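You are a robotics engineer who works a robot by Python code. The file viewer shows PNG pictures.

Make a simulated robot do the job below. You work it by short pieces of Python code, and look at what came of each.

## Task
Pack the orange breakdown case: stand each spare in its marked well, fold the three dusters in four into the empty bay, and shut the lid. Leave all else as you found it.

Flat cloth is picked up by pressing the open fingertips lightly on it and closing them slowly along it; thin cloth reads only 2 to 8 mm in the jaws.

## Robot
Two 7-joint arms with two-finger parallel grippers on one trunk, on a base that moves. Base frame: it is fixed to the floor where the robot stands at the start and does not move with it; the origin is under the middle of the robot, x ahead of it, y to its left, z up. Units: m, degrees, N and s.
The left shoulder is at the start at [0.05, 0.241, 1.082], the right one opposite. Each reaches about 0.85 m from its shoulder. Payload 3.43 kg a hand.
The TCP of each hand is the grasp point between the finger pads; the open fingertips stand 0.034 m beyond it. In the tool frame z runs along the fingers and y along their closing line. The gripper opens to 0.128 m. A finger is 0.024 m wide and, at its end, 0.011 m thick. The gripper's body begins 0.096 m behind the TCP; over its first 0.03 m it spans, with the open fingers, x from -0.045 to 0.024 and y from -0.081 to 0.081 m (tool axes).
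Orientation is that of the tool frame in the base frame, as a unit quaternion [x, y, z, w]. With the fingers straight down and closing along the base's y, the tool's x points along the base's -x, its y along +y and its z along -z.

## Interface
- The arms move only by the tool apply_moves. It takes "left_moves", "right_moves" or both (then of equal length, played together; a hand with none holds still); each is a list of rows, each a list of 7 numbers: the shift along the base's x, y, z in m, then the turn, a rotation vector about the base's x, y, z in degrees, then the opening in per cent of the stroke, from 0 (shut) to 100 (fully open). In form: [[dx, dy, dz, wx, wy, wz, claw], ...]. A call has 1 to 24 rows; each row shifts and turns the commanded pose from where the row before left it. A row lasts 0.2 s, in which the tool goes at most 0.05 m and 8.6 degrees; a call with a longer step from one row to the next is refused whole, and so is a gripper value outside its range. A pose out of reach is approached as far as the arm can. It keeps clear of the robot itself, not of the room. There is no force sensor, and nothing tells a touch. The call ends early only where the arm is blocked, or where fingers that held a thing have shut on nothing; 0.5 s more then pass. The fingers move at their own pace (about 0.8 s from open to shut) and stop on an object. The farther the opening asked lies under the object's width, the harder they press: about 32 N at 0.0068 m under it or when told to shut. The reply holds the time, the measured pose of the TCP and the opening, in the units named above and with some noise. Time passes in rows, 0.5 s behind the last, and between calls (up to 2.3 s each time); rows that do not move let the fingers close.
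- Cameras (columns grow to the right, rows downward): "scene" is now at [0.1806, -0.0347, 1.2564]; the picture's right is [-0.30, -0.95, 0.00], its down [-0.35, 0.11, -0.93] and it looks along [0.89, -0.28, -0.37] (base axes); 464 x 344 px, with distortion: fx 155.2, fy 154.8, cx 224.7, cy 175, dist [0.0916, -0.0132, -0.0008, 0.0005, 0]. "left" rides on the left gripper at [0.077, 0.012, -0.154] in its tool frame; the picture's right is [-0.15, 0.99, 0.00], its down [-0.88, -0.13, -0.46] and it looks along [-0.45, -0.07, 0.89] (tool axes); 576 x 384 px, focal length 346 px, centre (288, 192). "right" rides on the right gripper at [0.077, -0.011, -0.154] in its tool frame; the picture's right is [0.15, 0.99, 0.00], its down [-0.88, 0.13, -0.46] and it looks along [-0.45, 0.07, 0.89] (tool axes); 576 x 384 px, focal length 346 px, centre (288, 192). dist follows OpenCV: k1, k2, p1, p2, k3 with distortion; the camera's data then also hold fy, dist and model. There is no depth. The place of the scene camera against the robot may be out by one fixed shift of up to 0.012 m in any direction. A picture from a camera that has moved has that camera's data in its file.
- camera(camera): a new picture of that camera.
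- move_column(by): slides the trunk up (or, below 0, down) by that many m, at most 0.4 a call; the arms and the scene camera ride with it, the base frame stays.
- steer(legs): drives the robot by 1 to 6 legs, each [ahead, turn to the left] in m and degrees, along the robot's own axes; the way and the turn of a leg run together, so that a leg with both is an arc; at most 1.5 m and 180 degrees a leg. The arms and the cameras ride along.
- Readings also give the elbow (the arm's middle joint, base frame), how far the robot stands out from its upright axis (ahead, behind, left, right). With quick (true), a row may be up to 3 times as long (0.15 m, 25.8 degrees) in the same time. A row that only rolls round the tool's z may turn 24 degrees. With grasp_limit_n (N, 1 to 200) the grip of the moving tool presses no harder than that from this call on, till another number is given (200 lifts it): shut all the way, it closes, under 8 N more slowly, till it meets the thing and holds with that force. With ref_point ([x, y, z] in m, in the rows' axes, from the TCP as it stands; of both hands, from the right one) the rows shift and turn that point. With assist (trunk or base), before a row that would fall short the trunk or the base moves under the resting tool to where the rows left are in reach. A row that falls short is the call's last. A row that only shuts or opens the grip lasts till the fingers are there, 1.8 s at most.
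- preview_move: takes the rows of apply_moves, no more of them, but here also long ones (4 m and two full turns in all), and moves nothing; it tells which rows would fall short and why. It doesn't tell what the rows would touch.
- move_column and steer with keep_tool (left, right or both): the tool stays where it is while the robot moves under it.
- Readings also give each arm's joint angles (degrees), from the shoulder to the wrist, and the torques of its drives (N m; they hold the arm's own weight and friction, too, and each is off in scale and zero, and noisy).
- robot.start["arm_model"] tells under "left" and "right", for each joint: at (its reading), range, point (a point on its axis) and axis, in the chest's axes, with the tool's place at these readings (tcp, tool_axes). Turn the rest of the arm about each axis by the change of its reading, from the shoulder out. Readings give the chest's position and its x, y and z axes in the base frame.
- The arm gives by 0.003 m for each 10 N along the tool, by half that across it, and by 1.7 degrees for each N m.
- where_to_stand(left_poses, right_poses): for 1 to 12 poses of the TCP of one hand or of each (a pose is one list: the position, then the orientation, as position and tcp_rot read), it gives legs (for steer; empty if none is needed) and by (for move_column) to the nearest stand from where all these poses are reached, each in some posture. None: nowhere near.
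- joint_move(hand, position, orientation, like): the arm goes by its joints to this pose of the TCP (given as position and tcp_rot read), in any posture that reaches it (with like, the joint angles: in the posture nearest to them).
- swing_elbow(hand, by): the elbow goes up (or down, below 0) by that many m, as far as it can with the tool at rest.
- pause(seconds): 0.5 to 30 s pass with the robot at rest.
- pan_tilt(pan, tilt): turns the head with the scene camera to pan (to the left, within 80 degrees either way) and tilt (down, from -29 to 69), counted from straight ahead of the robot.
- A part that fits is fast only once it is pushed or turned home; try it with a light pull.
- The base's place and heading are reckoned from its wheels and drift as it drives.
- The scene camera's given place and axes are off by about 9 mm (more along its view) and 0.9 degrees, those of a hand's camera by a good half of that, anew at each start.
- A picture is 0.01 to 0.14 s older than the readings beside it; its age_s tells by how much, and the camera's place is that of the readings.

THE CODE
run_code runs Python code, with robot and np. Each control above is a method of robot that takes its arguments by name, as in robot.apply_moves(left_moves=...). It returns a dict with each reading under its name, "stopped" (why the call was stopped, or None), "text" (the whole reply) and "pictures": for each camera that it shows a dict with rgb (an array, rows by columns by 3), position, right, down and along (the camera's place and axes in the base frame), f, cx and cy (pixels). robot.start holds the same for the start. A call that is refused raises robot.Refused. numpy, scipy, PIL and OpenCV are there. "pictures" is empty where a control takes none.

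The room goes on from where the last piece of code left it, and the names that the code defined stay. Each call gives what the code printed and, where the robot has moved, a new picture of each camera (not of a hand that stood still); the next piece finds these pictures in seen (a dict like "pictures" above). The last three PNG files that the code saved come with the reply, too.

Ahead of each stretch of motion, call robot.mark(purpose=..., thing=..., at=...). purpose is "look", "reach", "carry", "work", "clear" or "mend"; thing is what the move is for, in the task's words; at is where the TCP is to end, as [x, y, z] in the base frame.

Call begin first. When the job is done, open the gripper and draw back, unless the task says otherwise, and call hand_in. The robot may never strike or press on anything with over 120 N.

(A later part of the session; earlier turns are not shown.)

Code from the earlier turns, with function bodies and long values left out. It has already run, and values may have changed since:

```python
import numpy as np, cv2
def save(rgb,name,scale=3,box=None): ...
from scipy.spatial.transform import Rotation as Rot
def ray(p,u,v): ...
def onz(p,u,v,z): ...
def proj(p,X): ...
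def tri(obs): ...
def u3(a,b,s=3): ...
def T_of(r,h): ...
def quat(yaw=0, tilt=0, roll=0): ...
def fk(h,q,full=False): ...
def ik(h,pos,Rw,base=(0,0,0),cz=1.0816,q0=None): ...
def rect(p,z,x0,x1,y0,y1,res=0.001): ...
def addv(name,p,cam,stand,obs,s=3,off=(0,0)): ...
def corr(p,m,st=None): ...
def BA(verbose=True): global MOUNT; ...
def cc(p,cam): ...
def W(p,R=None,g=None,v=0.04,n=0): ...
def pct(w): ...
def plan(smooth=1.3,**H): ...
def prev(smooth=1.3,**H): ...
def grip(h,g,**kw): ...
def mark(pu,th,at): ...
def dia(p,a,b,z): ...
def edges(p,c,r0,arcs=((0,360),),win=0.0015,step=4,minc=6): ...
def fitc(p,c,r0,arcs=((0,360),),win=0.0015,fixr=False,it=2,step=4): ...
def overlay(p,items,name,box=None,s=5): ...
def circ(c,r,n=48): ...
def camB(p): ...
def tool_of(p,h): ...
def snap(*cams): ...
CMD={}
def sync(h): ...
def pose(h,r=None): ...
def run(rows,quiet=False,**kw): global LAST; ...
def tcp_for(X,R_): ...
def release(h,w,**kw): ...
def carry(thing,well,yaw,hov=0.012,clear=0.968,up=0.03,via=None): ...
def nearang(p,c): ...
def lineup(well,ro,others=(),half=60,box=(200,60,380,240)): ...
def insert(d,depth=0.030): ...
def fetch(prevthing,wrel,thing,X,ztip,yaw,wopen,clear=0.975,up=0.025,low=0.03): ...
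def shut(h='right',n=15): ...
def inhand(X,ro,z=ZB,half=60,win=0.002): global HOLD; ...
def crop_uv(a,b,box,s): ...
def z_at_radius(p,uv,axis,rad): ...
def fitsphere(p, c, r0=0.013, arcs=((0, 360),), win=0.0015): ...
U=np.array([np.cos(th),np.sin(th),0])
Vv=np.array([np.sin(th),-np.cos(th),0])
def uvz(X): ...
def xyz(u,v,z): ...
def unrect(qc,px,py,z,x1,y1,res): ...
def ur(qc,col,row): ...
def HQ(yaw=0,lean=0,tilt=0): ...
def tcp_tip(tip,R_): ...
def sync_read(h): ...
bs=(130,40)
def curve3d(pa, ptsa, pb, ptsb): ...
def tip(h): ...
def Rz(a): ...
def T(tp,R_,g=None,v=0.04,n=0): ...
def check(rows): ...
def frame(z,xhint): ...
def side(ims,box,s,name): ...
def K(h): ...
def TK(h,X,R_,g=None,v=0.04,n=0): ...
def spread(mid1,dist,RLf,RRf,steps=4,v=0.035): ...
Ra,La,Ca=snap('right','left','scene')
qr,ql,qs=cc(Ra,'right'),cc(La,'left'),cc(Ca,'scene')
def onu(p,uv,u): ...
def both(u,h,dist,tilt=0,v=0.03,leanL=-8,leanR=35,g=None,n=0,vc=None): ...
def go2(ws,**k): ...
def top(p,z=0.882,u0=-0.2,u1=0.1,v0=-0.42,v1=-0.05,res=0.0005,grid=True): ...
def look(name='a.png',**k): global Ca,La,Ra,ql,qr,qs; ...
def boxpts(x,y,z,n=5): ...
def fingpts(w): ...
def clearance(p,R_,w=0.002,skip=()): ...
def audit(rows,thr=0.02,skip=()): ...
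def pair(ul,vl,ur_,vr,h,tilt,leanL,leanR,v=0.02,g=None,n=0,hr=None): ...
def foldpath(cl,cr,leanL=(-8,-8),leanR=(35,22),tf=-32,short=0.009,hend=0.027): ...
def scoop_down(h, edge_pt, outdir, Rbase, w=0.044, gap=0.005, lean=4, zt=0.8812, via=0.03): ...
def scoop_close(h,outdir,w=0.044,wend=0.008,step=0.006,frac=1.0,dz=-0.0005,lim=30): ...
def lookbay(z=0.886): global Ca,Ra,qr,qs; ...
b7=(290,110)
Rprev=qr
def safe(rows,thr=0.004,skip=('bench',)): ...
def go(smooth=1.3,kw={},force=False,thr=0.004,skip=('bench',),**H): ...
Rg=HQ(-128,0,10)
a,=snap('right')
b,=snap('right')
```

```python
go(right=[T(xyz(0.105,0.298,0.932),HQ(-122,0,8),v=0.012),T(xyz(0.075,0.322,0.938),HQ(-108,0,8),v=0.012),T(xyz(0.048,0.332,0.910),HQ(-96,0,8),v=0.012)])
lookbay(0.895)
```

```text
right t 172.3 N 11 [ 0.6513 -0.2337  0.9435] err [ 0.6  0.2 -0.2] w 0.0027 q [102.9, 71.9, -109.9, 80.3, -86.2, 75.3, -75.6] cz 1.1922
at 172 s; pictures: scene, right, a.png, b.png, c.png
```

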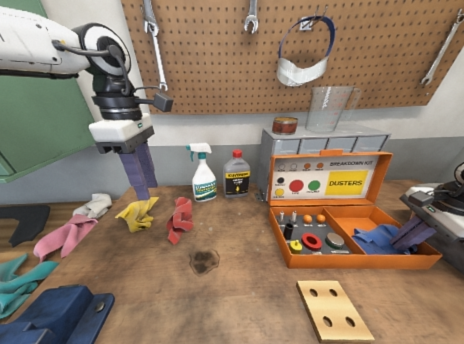

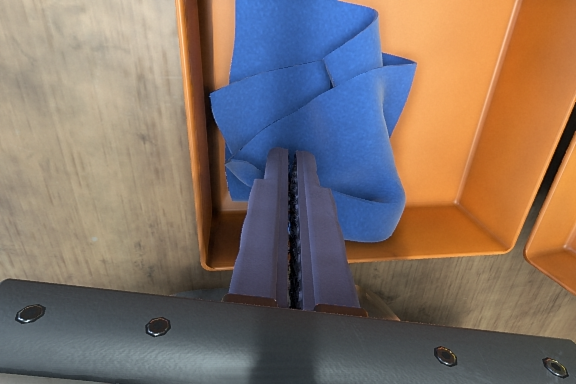

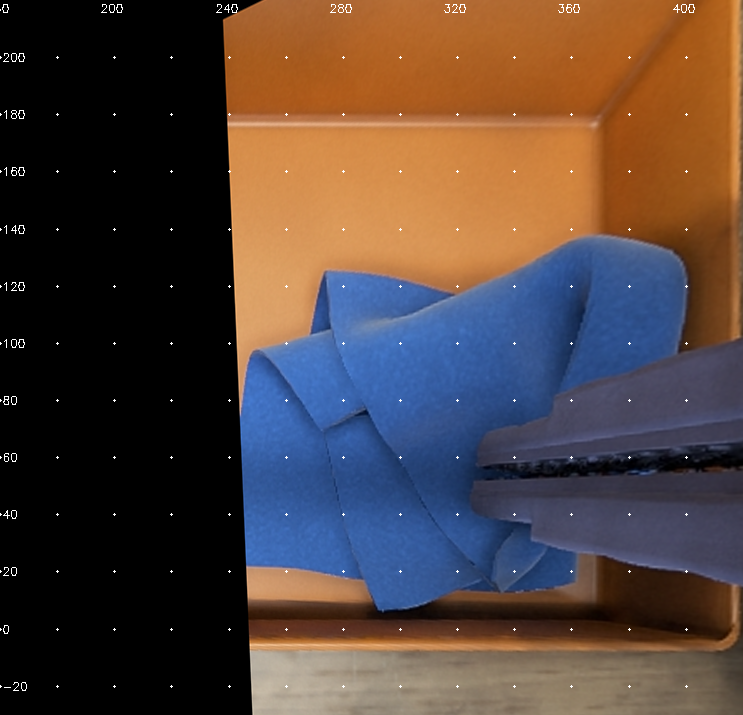

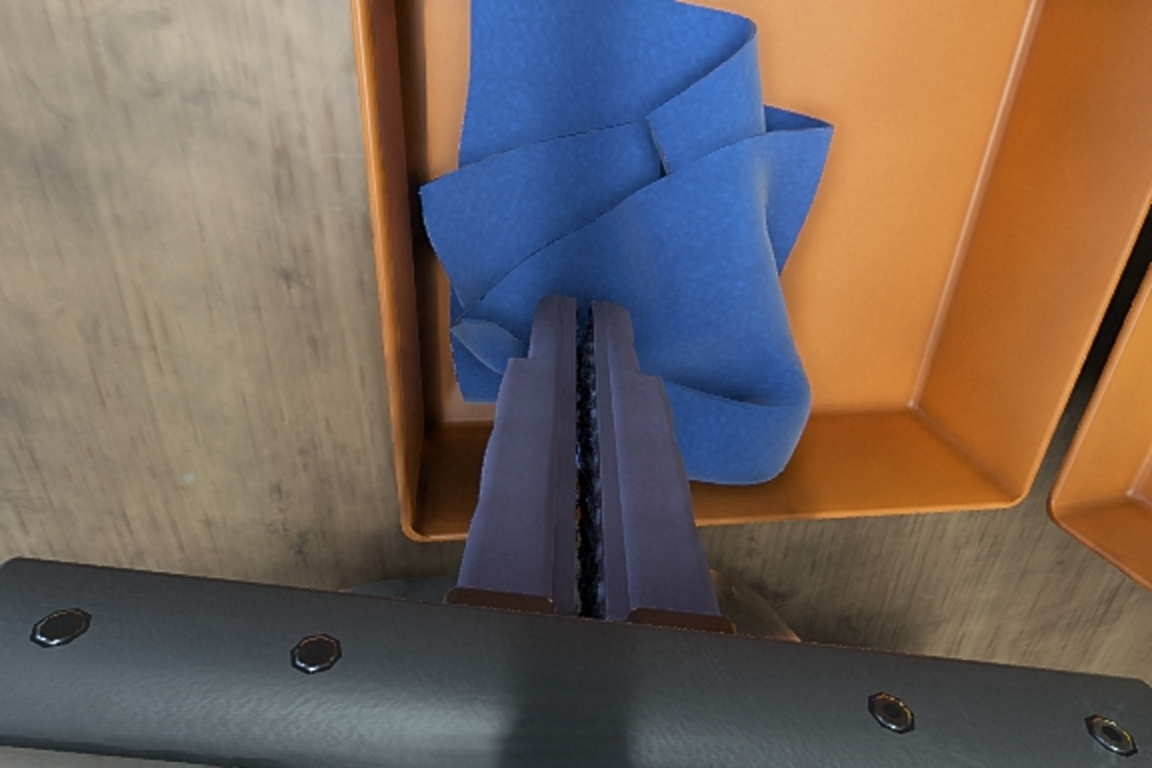

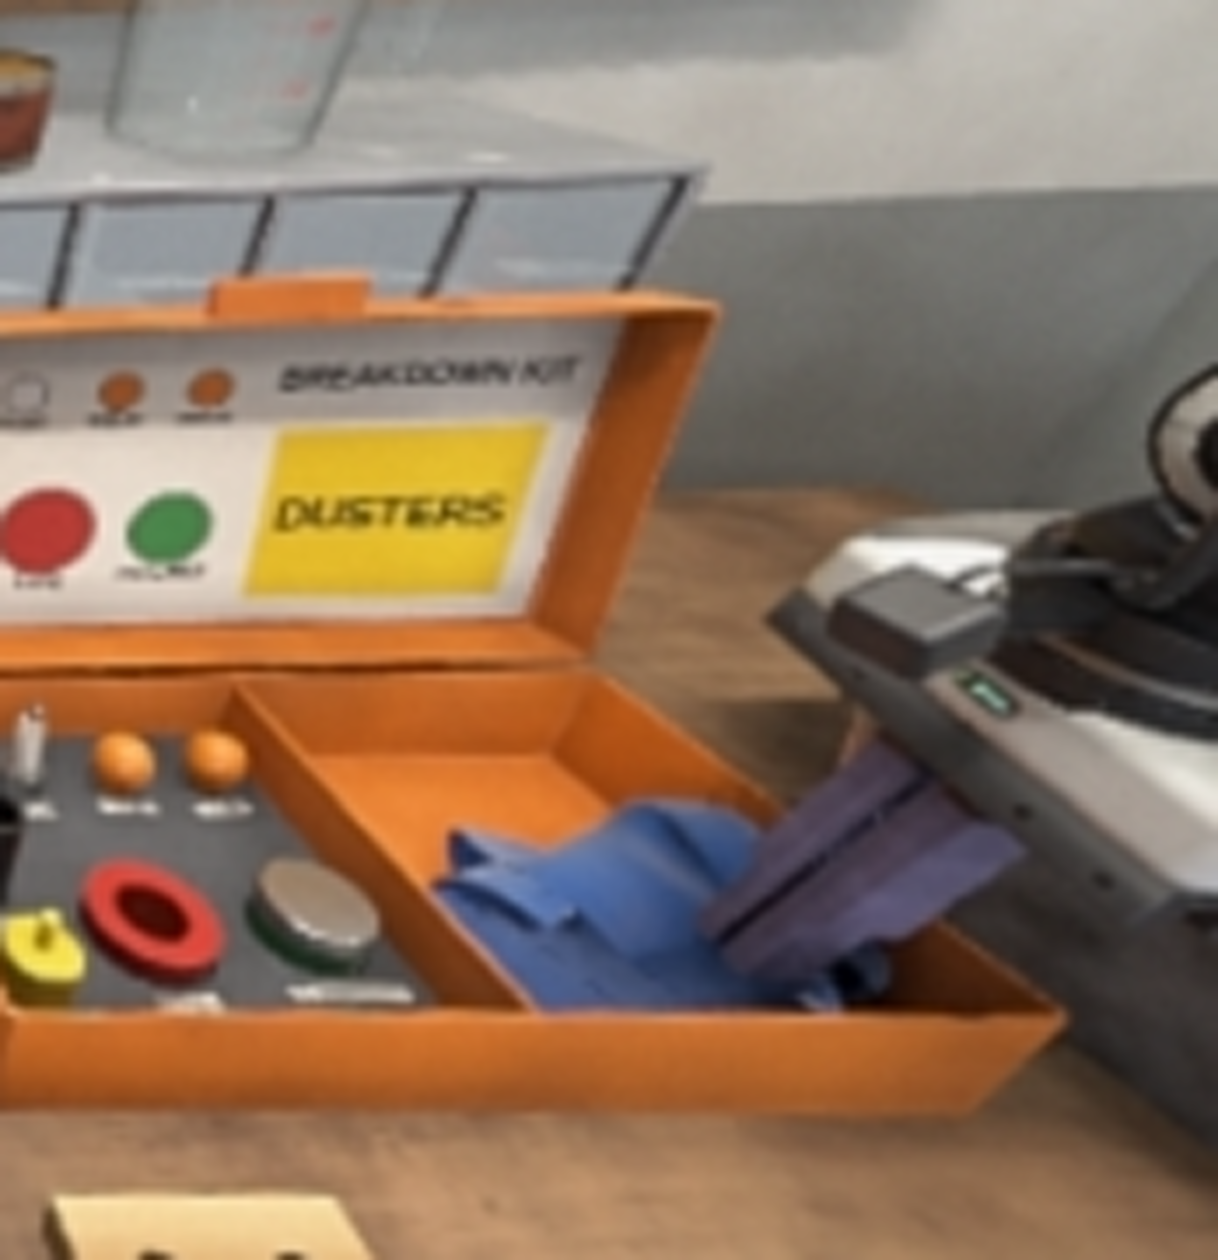

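```python
mark('mend','blue duster (fold it again)',xyz(-0.02,-0.15,1.25))
w=[T(xyz(0.05,0.32,0.98),HQ(-95,0,10),v=0.022),T(xyz(0.01,0.28,1.15),HQ(-92,0,16),v=0.034),T(xyz(-0.07,0.18,1.225),HQ(-90,5,15),v=0.034),T(xyz(-0.075,-0.05,1.225),HQ(-90,12,8),v=0.034),T(xyz(-0.01,-0.15,1.22),HQ(-90,15,0),v=0.025)]
RLw=HQ(90,-58)
wl=[W(None),W(None),W(None),T(xyz(0.02,-0.385,1.125),HQ(90,-32),pct(0.055)),T(xyz(-0.01,-0.39,1.13),RLw)]
go(right=w,left=wl)
```

```text
right t 178.3 N 26 [0.6437 0.2422 1.2518] err [-0.1 -0.  -1. ] w 0.0027 q [127.4, 20.8, -91.7, 75.1, -50.7, 96.2, -28.2] cz 1.1907
left t 178.3 N 26 [0.6713 0.5188 1.1491] err [0.4 0.3 1.1] w 0.0548 q [118.8, 69.9, -111.8, 92.0, -25.0, 75.6, -74.8] cz 1.1907
at 178 s; pictures: scene, right, left
```

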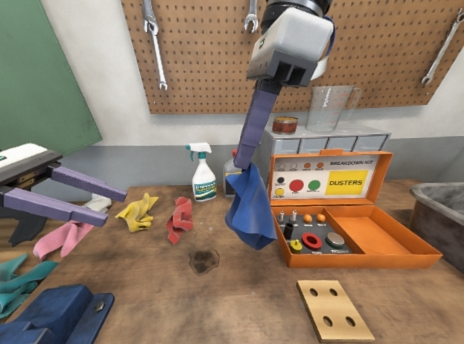

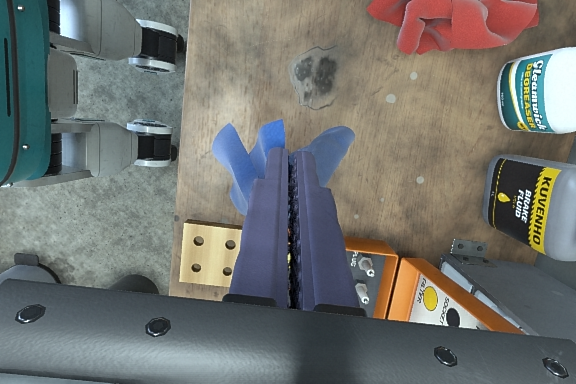

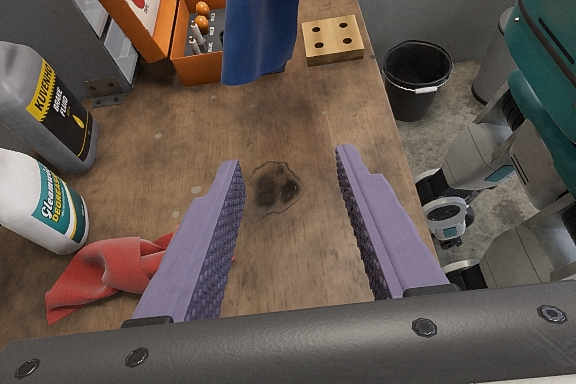

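```python
def lookair(box=(140,90,340,330)):
    global Ra,La,Ca,qr,ql,qs,bs
    Ra,La,Ca=snap('right','left','scene');qr,ql,qs=cc(Ra,'right'),cc(La,'left'),cc(Ca,'scene');bs=box
    save(Ra['rgb'],'a.png',2);save(La['rgb'],'b.png',2);save(Ca['rgb'],'c.png',5,box)
lookair()
```

```text
at 180 s; pictures: a.png, b.png, c.png
```

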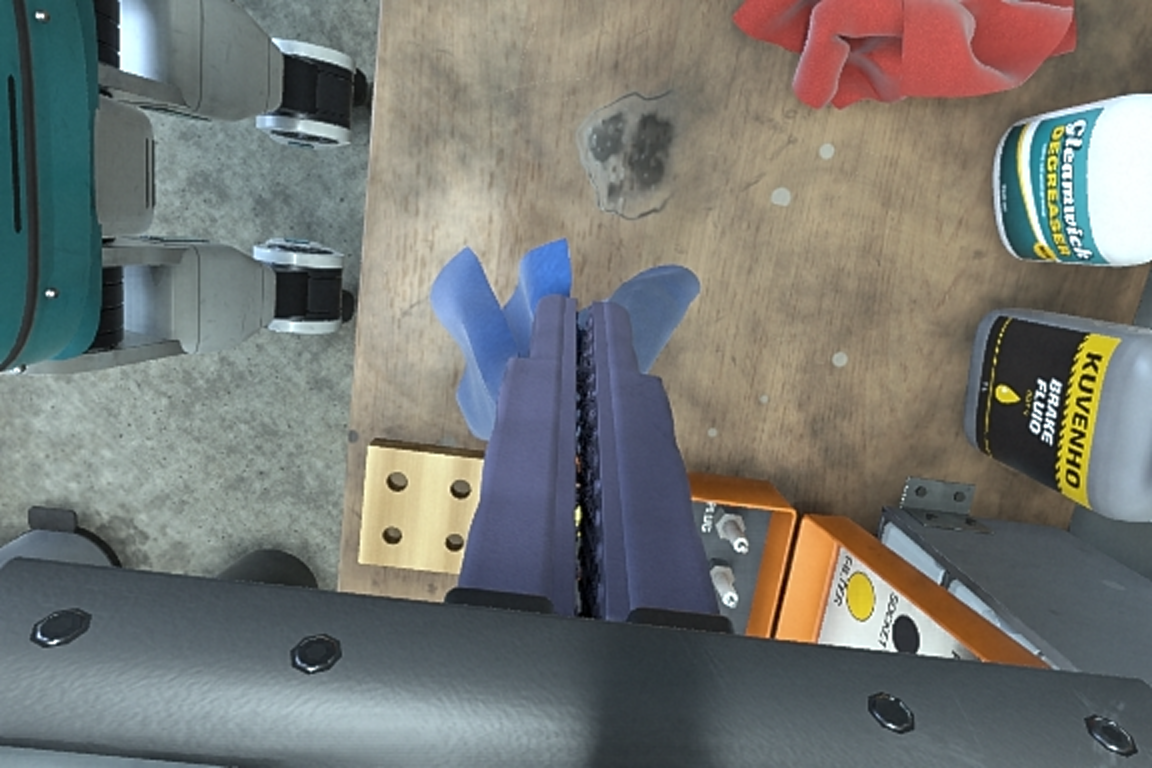

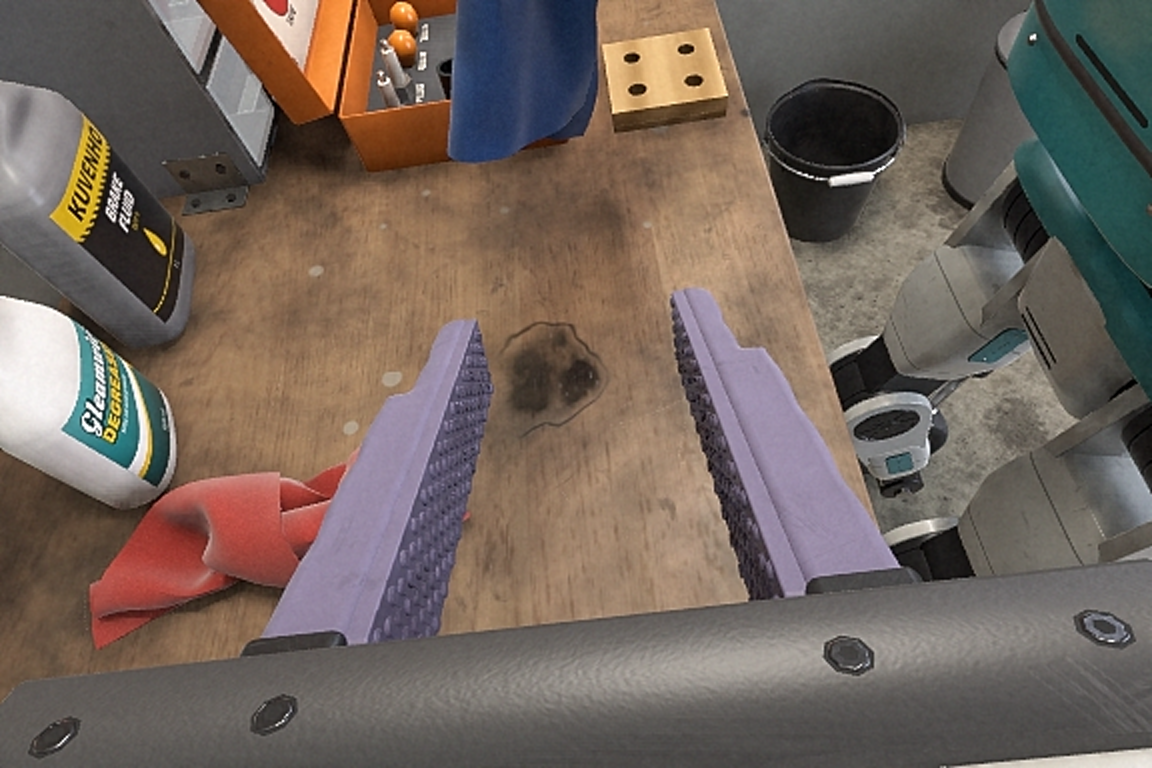

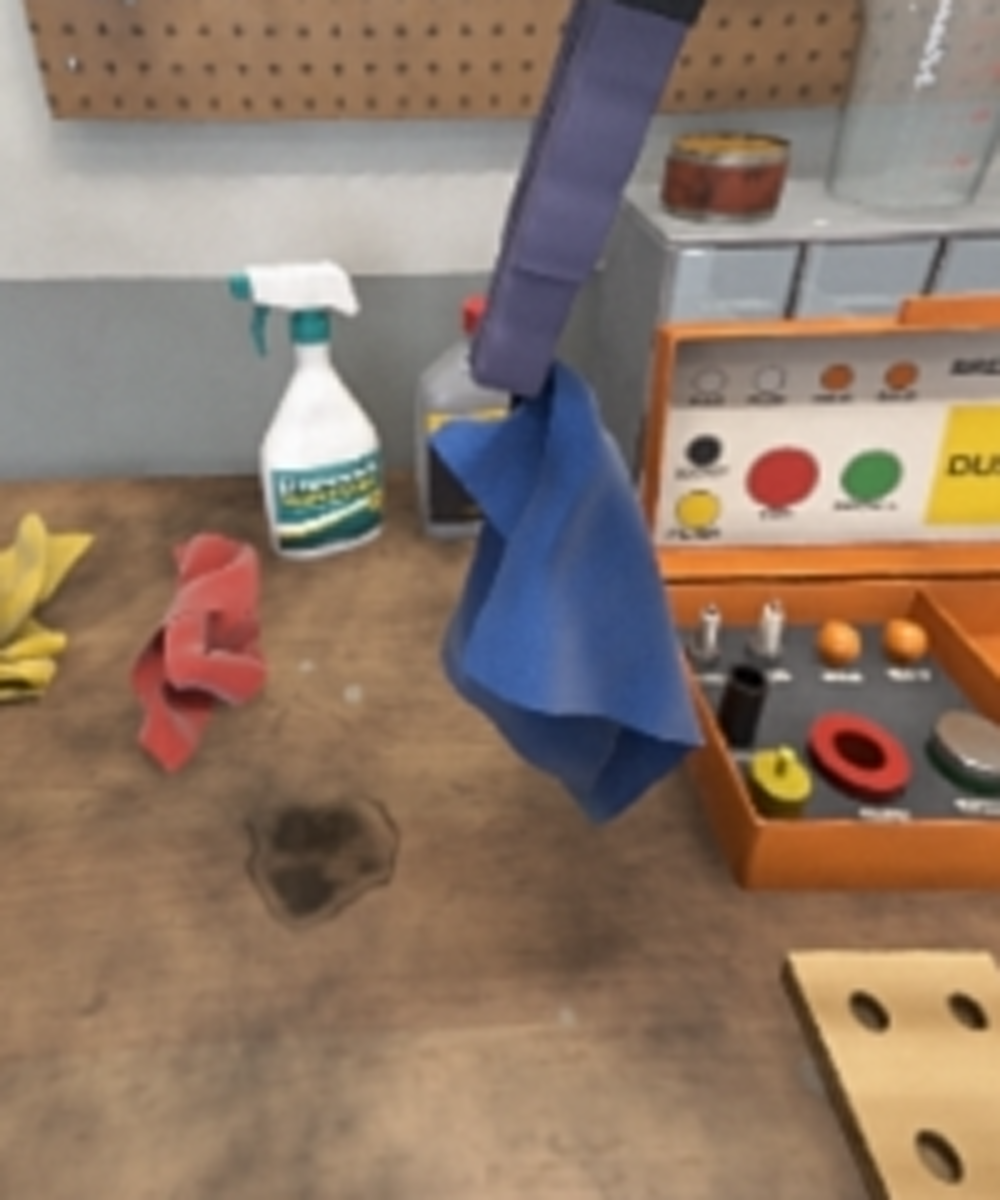

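```python
lookair()
```

```text
at 182 s; pictures: a.png, b.png, c.png
```

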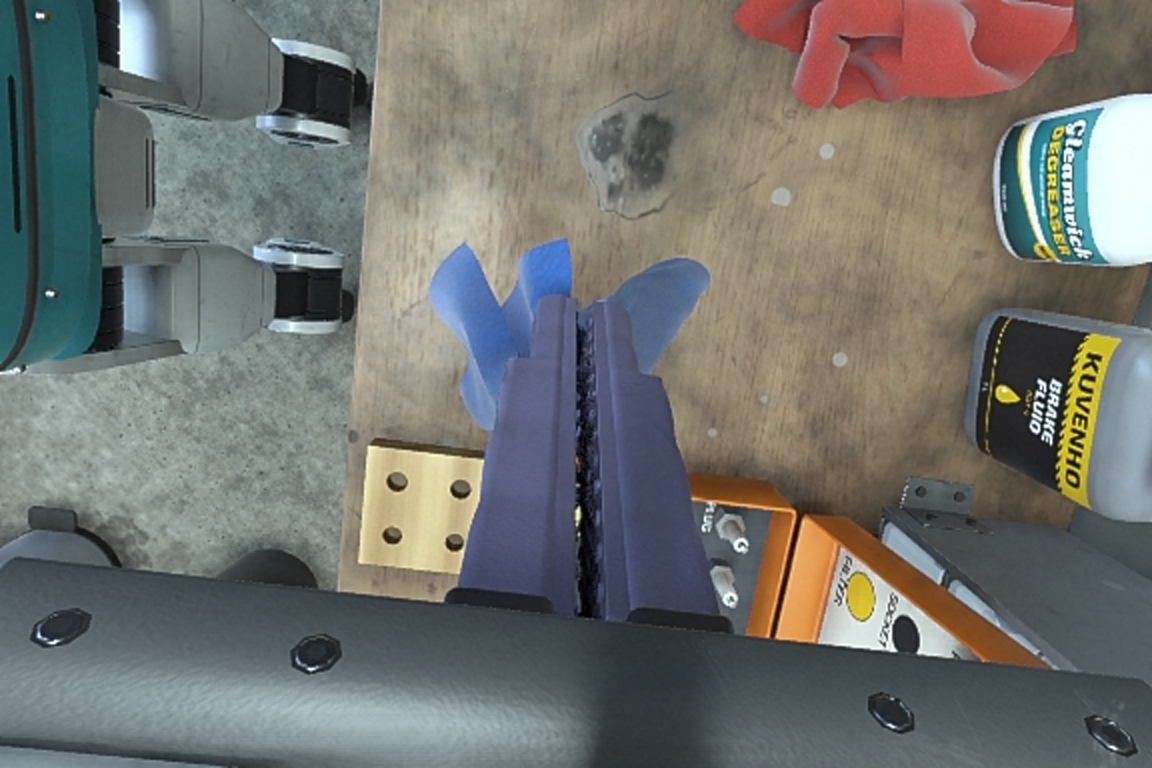

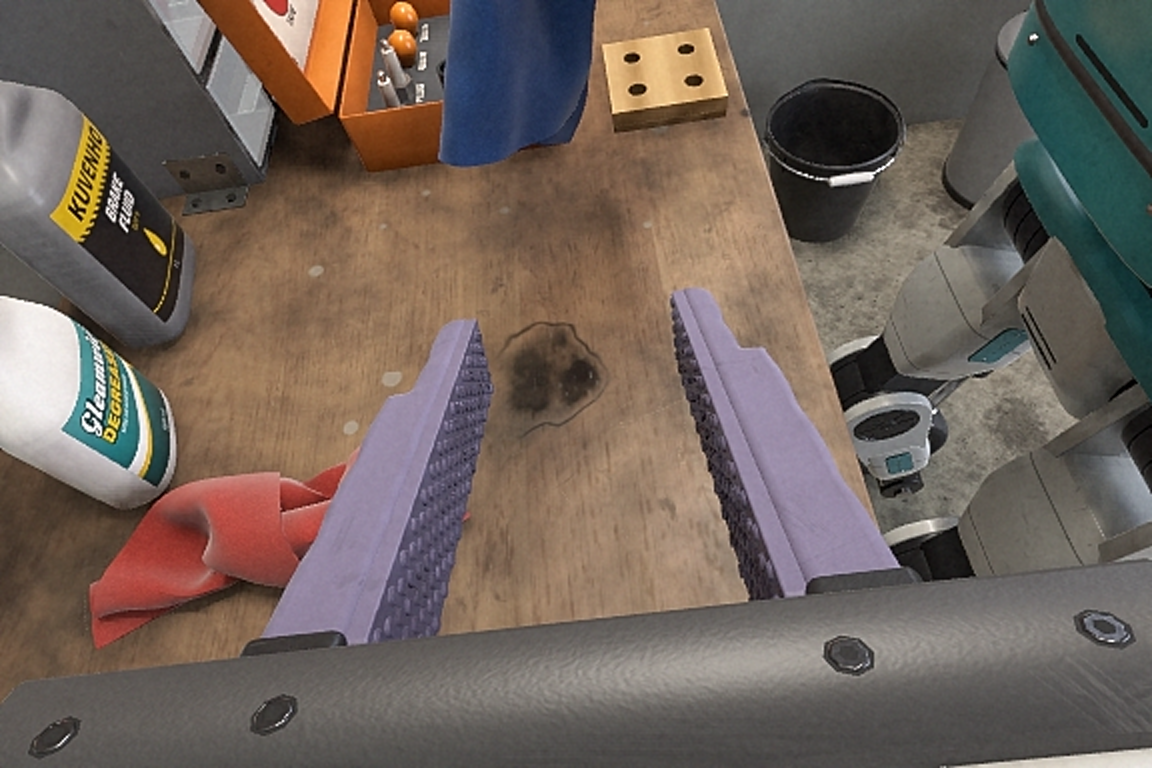

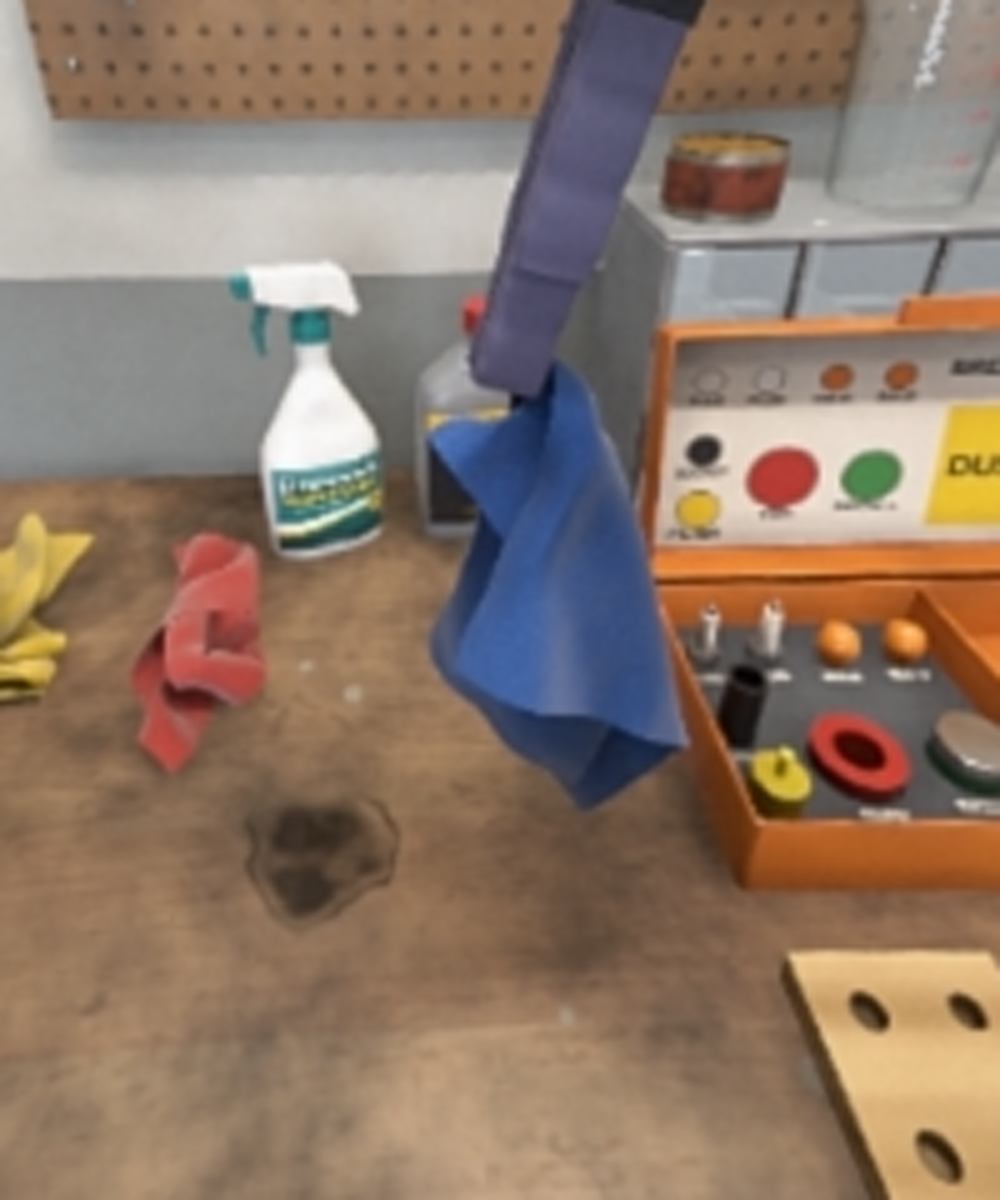

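```python
np.set_printoptions(precision=4,suppress=True)
def R2(a,b): return (qr,*u3(a,b,2))
def L2_(a,b): return (ql,*u3(a,b,2))
def S5(a,b): return (qs,*crop_uv(a,b,bs,5))
for nm,obs in {'c1':[R2(568,238),S5(430,438)],'c1b':[R2(522,258),S5(430,438)],'c2':[R2(467,244),S5(686,745)],'c2b':[R2(467,244),S5(432,650)],'c3':[L2_(440,160),S5(585,808)],'c4':[L2_(572,138),S5(686,745)],'c5':[L2_(572,138),S5(585,808)]}.items():
    X,e=tri(obs);print(nm,uvz(X),np.round(np.array(e)*1000,1))
print(uvz(tip('right')), proj(qs,tip('right')[None]), (proj(qs,tip('right')[None])[0]-[bs[0],bs[1]])*5)
save(Ra['rgb'],'a.png',7,(200,100,370,220));save(Ca['rgb'],'c.png',12,(215,150,290,260))
```

```text
c1 [-0.0143 -0.1758  1.1957] [1.3 1.3]
c1b [-0.0277 -0.1722  1.2037] [3. 3.]
c2 [-0.0715 -0.1296  1.1123] [41.3 41.3]
c2b [-0.0534 -0.1721  1.1275] [3.8 3.8]
c3 [ 0.0729 -0.0669  0.912 ] [37.8 37.8]
c4 [ 0.0095 -0.0456  0.9542] [26. 26.]
c5 [-0.0069 -0.0947  0.9659] [0.6 0.6]
[-0.01 -0.15  1.22] [[238.969  164.1172]] [494.8449 370.5861]
at 182 s; pictures: a.png, c.png
```

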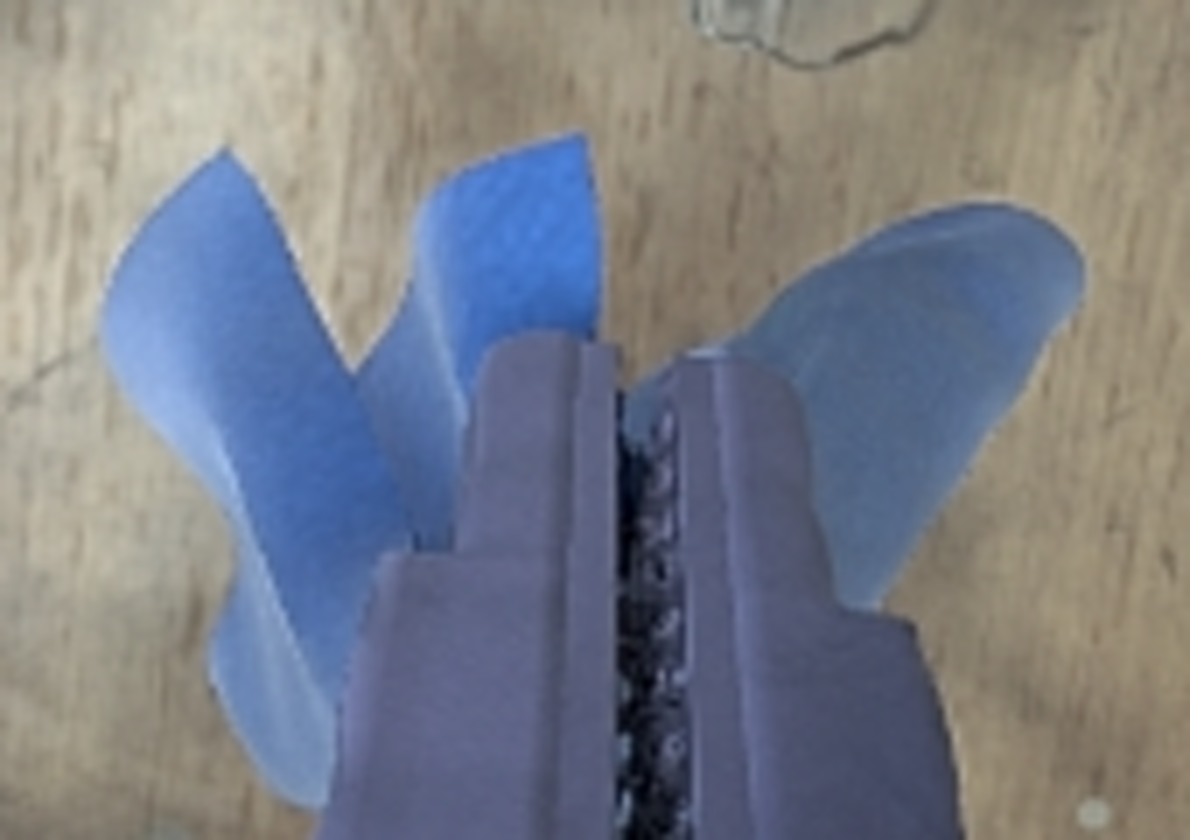

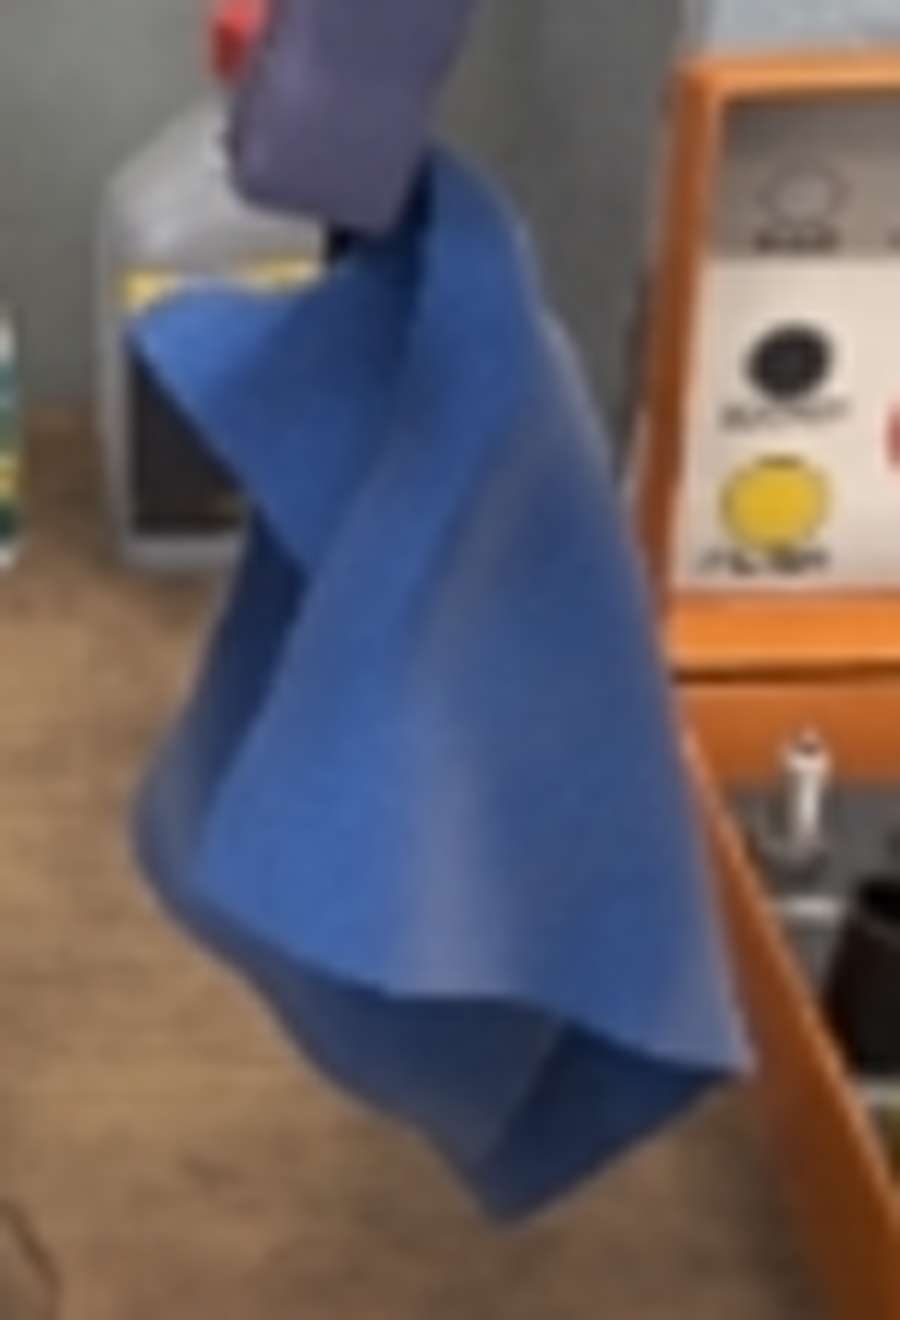

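```python
bR=(200,100,370,220);bS=(215,150,290,260)
def match(pa,ptsa,pb,ptsb):
    # for points on polyline a find best on polyline b
    B=np.array(ptsb,float);s=np.r_[0,np.cumsum(np.linalg.norm(np.diff(B,axis=0),axis=1))];t=np.linspace(0,s[-1],120);Bd=np.c_[np.interp(t,s,B[:,0]),np.interp(t,s,B[:,1])]
    for a in ptsa:
        res=[tri([(pa,*a),(pb,*b)]) for b in Bd];i=int(np.argmin([r[1][0] for r in res]));print(np.round(uvz(res[i][0]),4),round(res[i][1][0]*1000,1),i)
A_r=[crop_uv(*p,bR,7) for p in [(582,132),(510,152),(440,190),(415,250),(440,350),(470,430)]];A_s=[crop_uv(*p,bS,12) for p in [(130,335),(190,285),(270,292),(340,255),(400,230)]]
B_r=[crop_uv(*p,bR,7) for p in [(582,132),(597,190),(603,250),(598,335)]];B_s=[crop_uv(*p,bS,12) for p in [(130,335),(220,455),(305,575)]]
print('A');match(qr,A_r,qs,A_s);print('B');match(qr,B_r,qs,B_s)
print(uvz(qs['position']),uvz(qr['position']))
```

```text
A
[-0.0149 -0.1761  1.1955] 1.1 0
[-0.0212 -0.1746  1.1997] 0.0 2
[-0.0267 -0.1706  1.2071] 0.1 17
[-0.0281 -0.1656  1.2113] 0.0 34
[-0.025  -0.1571  1.2085] 0.0 56
[-0.0215 -0.1504  1.2085] 0.0 74
B
[-0.0149 -0.1761  1.1955] 1.1 0
[-0.0126 -0.1721  1.1896] 0.0 12
[-0.0109 -0.166   1.1789] 0.0 37
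[-0.0095 -0.1561  1.1621] 0.0 76
[-0.2633 -0.1849  1.3429] [-0.0205 -0.1793  1.4216]
at 182 s; pictures: none, as the robot has not moved
```

```python
def uvd(a): return a[0]*U+a[1]*Vv+np.array([0,0,a[2]])
c1=xyz(-0.0149,-0.1761,1.1955)
zd=uvd([-0.12,0.97,-0.2]);RL1=frame(zd,uvd([-0.35,0,0.93]))
pre=c1-0.05*zd/np.linalg.norm(zd)+[0,0,-0.004]
rows=plan(left=[T(pre,RL1,pct(0.036))]);print(check(rows));audit(rows,0.04)
mark('mend','blue duster',tcp_tip(pre,RL1))
go(left=[T(pre,RL1,pct(0.036))])
lookair()
```

```text
every row is in reach
left 6 {}
left t 183.5 N 6 [0.6609 0.3581 1.2089] err [0.5 0.4 0.6] w 0.0359 q [105.9, 54.8, -100.3, 95.1, -5.2, 59.0, -101.6] cz 1.1917
at 184 s; pictures: scene, left, a.png, b.png, c.png
```

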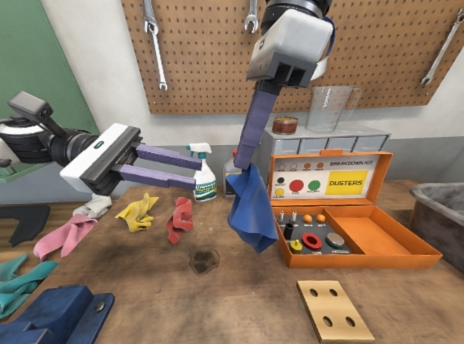

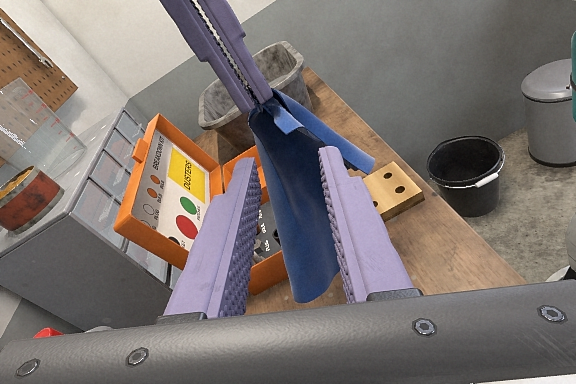

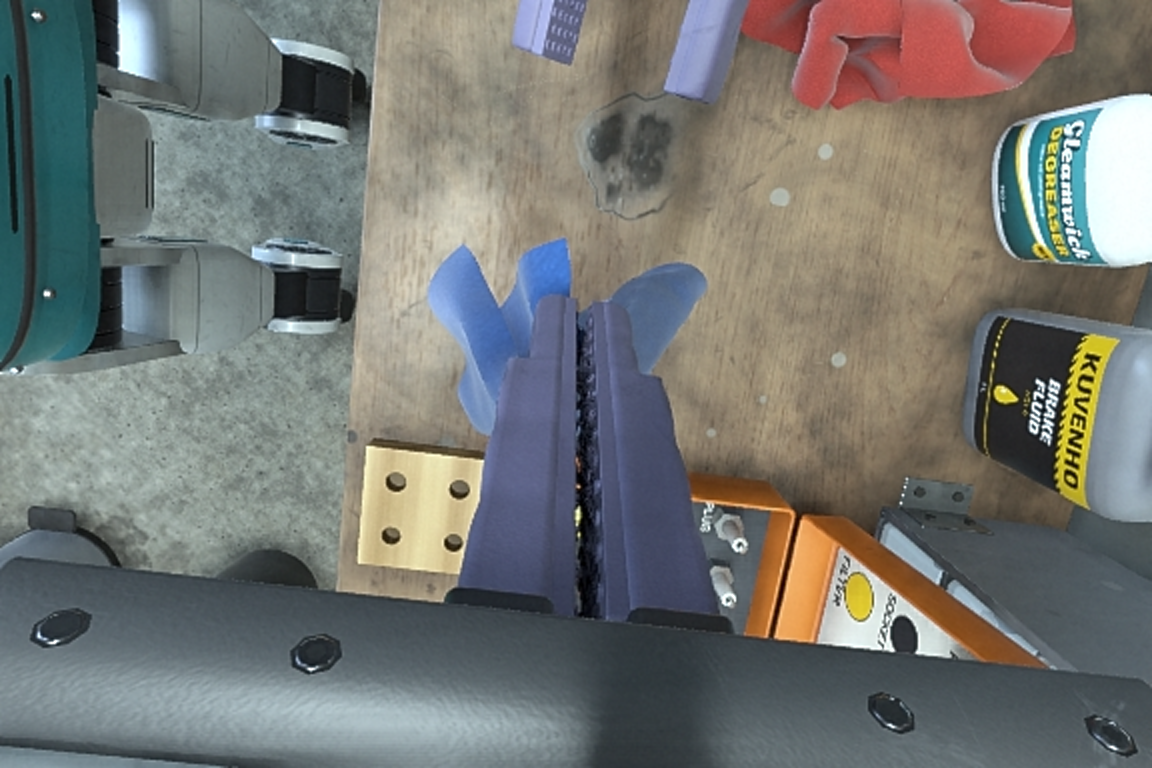

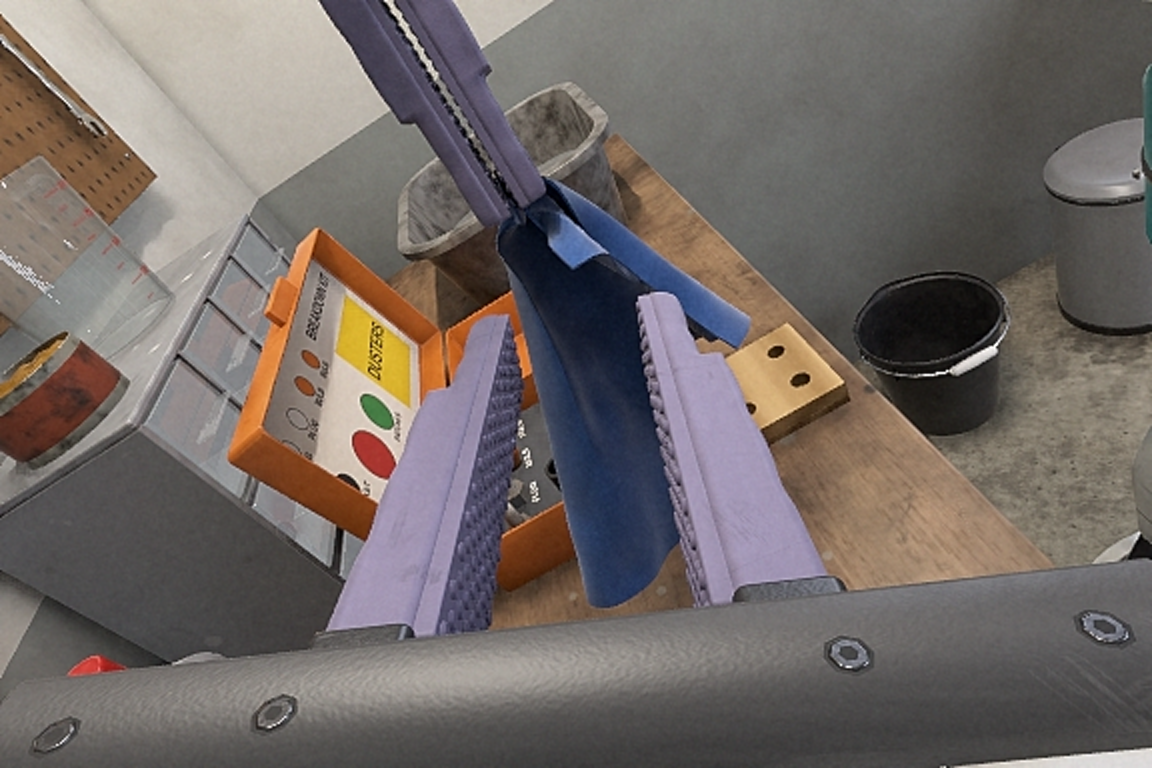

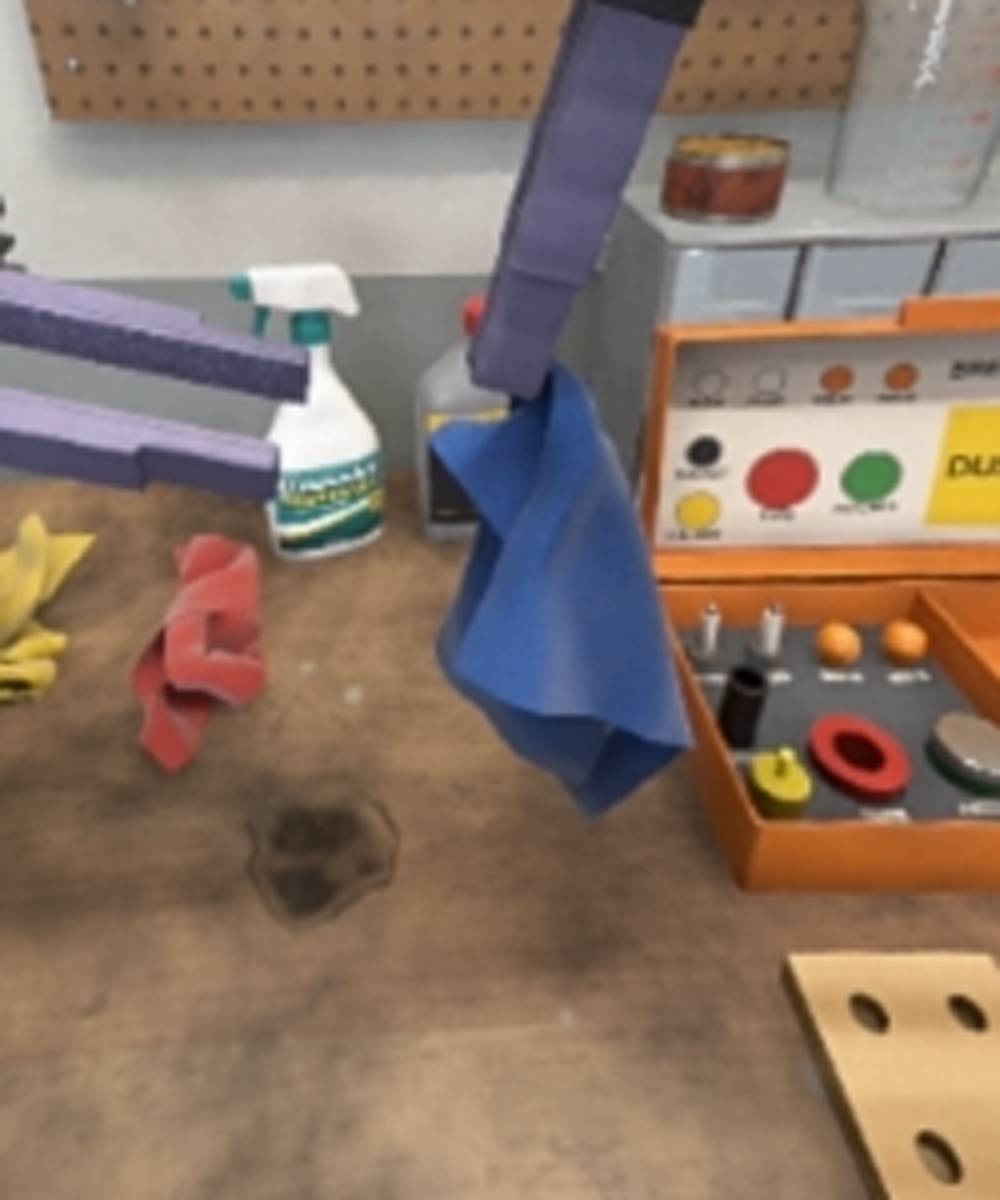

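```python
bL=(235,75,395,205)
save(La['rgb'],'a.png',7,bL)
for nm,obs in {'c1':[R2(567,238),L2_(573,269)],'c1x':[R2(567,238),L2_(606,254)],'c2':[R2(465,244),L2_(738,346)],'c2x':[R2(465,244),L2_(750,320)],'c2s':[L2_(738,346),S5(460,672)]}.items():
    X,e=tri(obs);print(nm,uvz(X),np.round(np.array(e)*1000,1))
```

```text
c1 [-0.0152 -0.1775  1.2014] [1.4 1.4]
c1x [-0.0215 -0.1777  1.2001] [7.7 7.7]
c2 [-0.0554 -0.1686  1.1271] [2. 2.]
c2x [-0.0592 -0.1694  1.1361] [6.8 6.8]
c2s [-0.0585 -0.1653  1.1235] [1.1 1.1]
at 184 s; pictures: a.png
```

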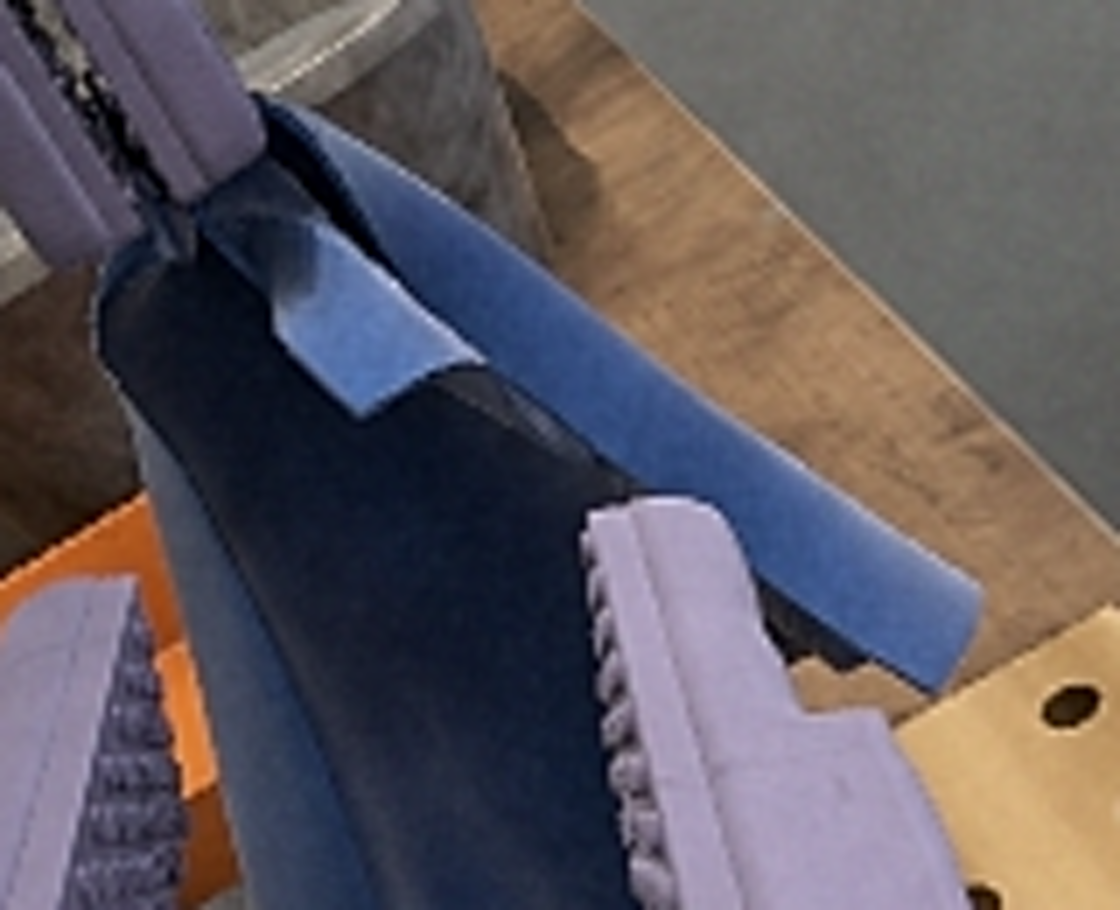

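```python
def cr_(pts,box,s): return [crop_uv(*p,box,s) for p in pts]
def show(nm,res): print(nm);[print('  ',np.round(uvz(X),4),round(e*1000,1)) for X,e in res]
save(Ra['rgb'],'b.png',7,bR)
show('c1 e1',curve3d(ql,cr_([(362,415),(275,330),(272,295)],bL,7),qr,np.array(cr_([(582,132),(597,190),(603,250),(598,335),(598,400)],bR,7))))
show('c1 e2',curve3d(qr,cr_([(582,132),(510,152),(440,190),(415,250),(410,290),(380,335),(355,372)],bR,7),ql,np.array(cr_([(362,415),(420,380),(455,365),(485,365),(560,455),(700,600)],bL,7))))
show('c2 e1',curve3d(qr,cr_([(226,148),(280,230),(355,372),(405,520)],bR,7),ql,np.array(cr_([(938,692),(860,650),(760,570),(600,450),(480,355),(380,250),(260,100)],bL,7))))
show('c2 e2',curve3d(qr,cr_([(226,148),(170,195),(120,260),(100,320),(125,385),(200,470)],bR,7),qs,np.array(cr_([(458,668),(490,690),(535,712),(590,714),(640,735),(690,745)],bs,5))))
```

```text
c1 e1
   [-0.0154 -0.1776  1.2018] 1.3
   [-0.0139 -0.1764  1.2139] 0.0
   [-0.015  -0.1778  1.2178] 0.5
c1 e2
   [-0.0154 -0.1776  1.2018] 1.3
   [-0.0203 -0.175   1.2004] 0.0
   [-0.0261 -0.1707  1.1978] 0.0
   [-0.0278 -0.1648  1.1944] 0.0
   [-0.0279 -0.161   1.1924] 0.0
   [-0.0305 -0.1558  1.1865] 0.0
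   [-0.0335 -0.1495  1.1661] 0.0
c2 e1
   [-0.0529 -0.1695  1.135 ] 0.0
   [-0.0439 -0.1624  1.1553] 0.0
   [-0.0328 -0.1512  1.1805] 0.0
   [-0.0253 -0.1426  1.2116] 0.0
c2 e2
   [-0.0547 -0.1677  1.1201] 1.3
   [-0.0605 -0.1626  1.1222] 0.0
   [-0.0661 -0.1539  1.1197] 0.1
   [-0.0684 -0.1458  1.1162] 0.0
   [-0.0657 -0.1371  1.1082] 0.0
   [-0.0564 -0.1254  1.0963] 0.0
at 184 s; pictures: b.png
```

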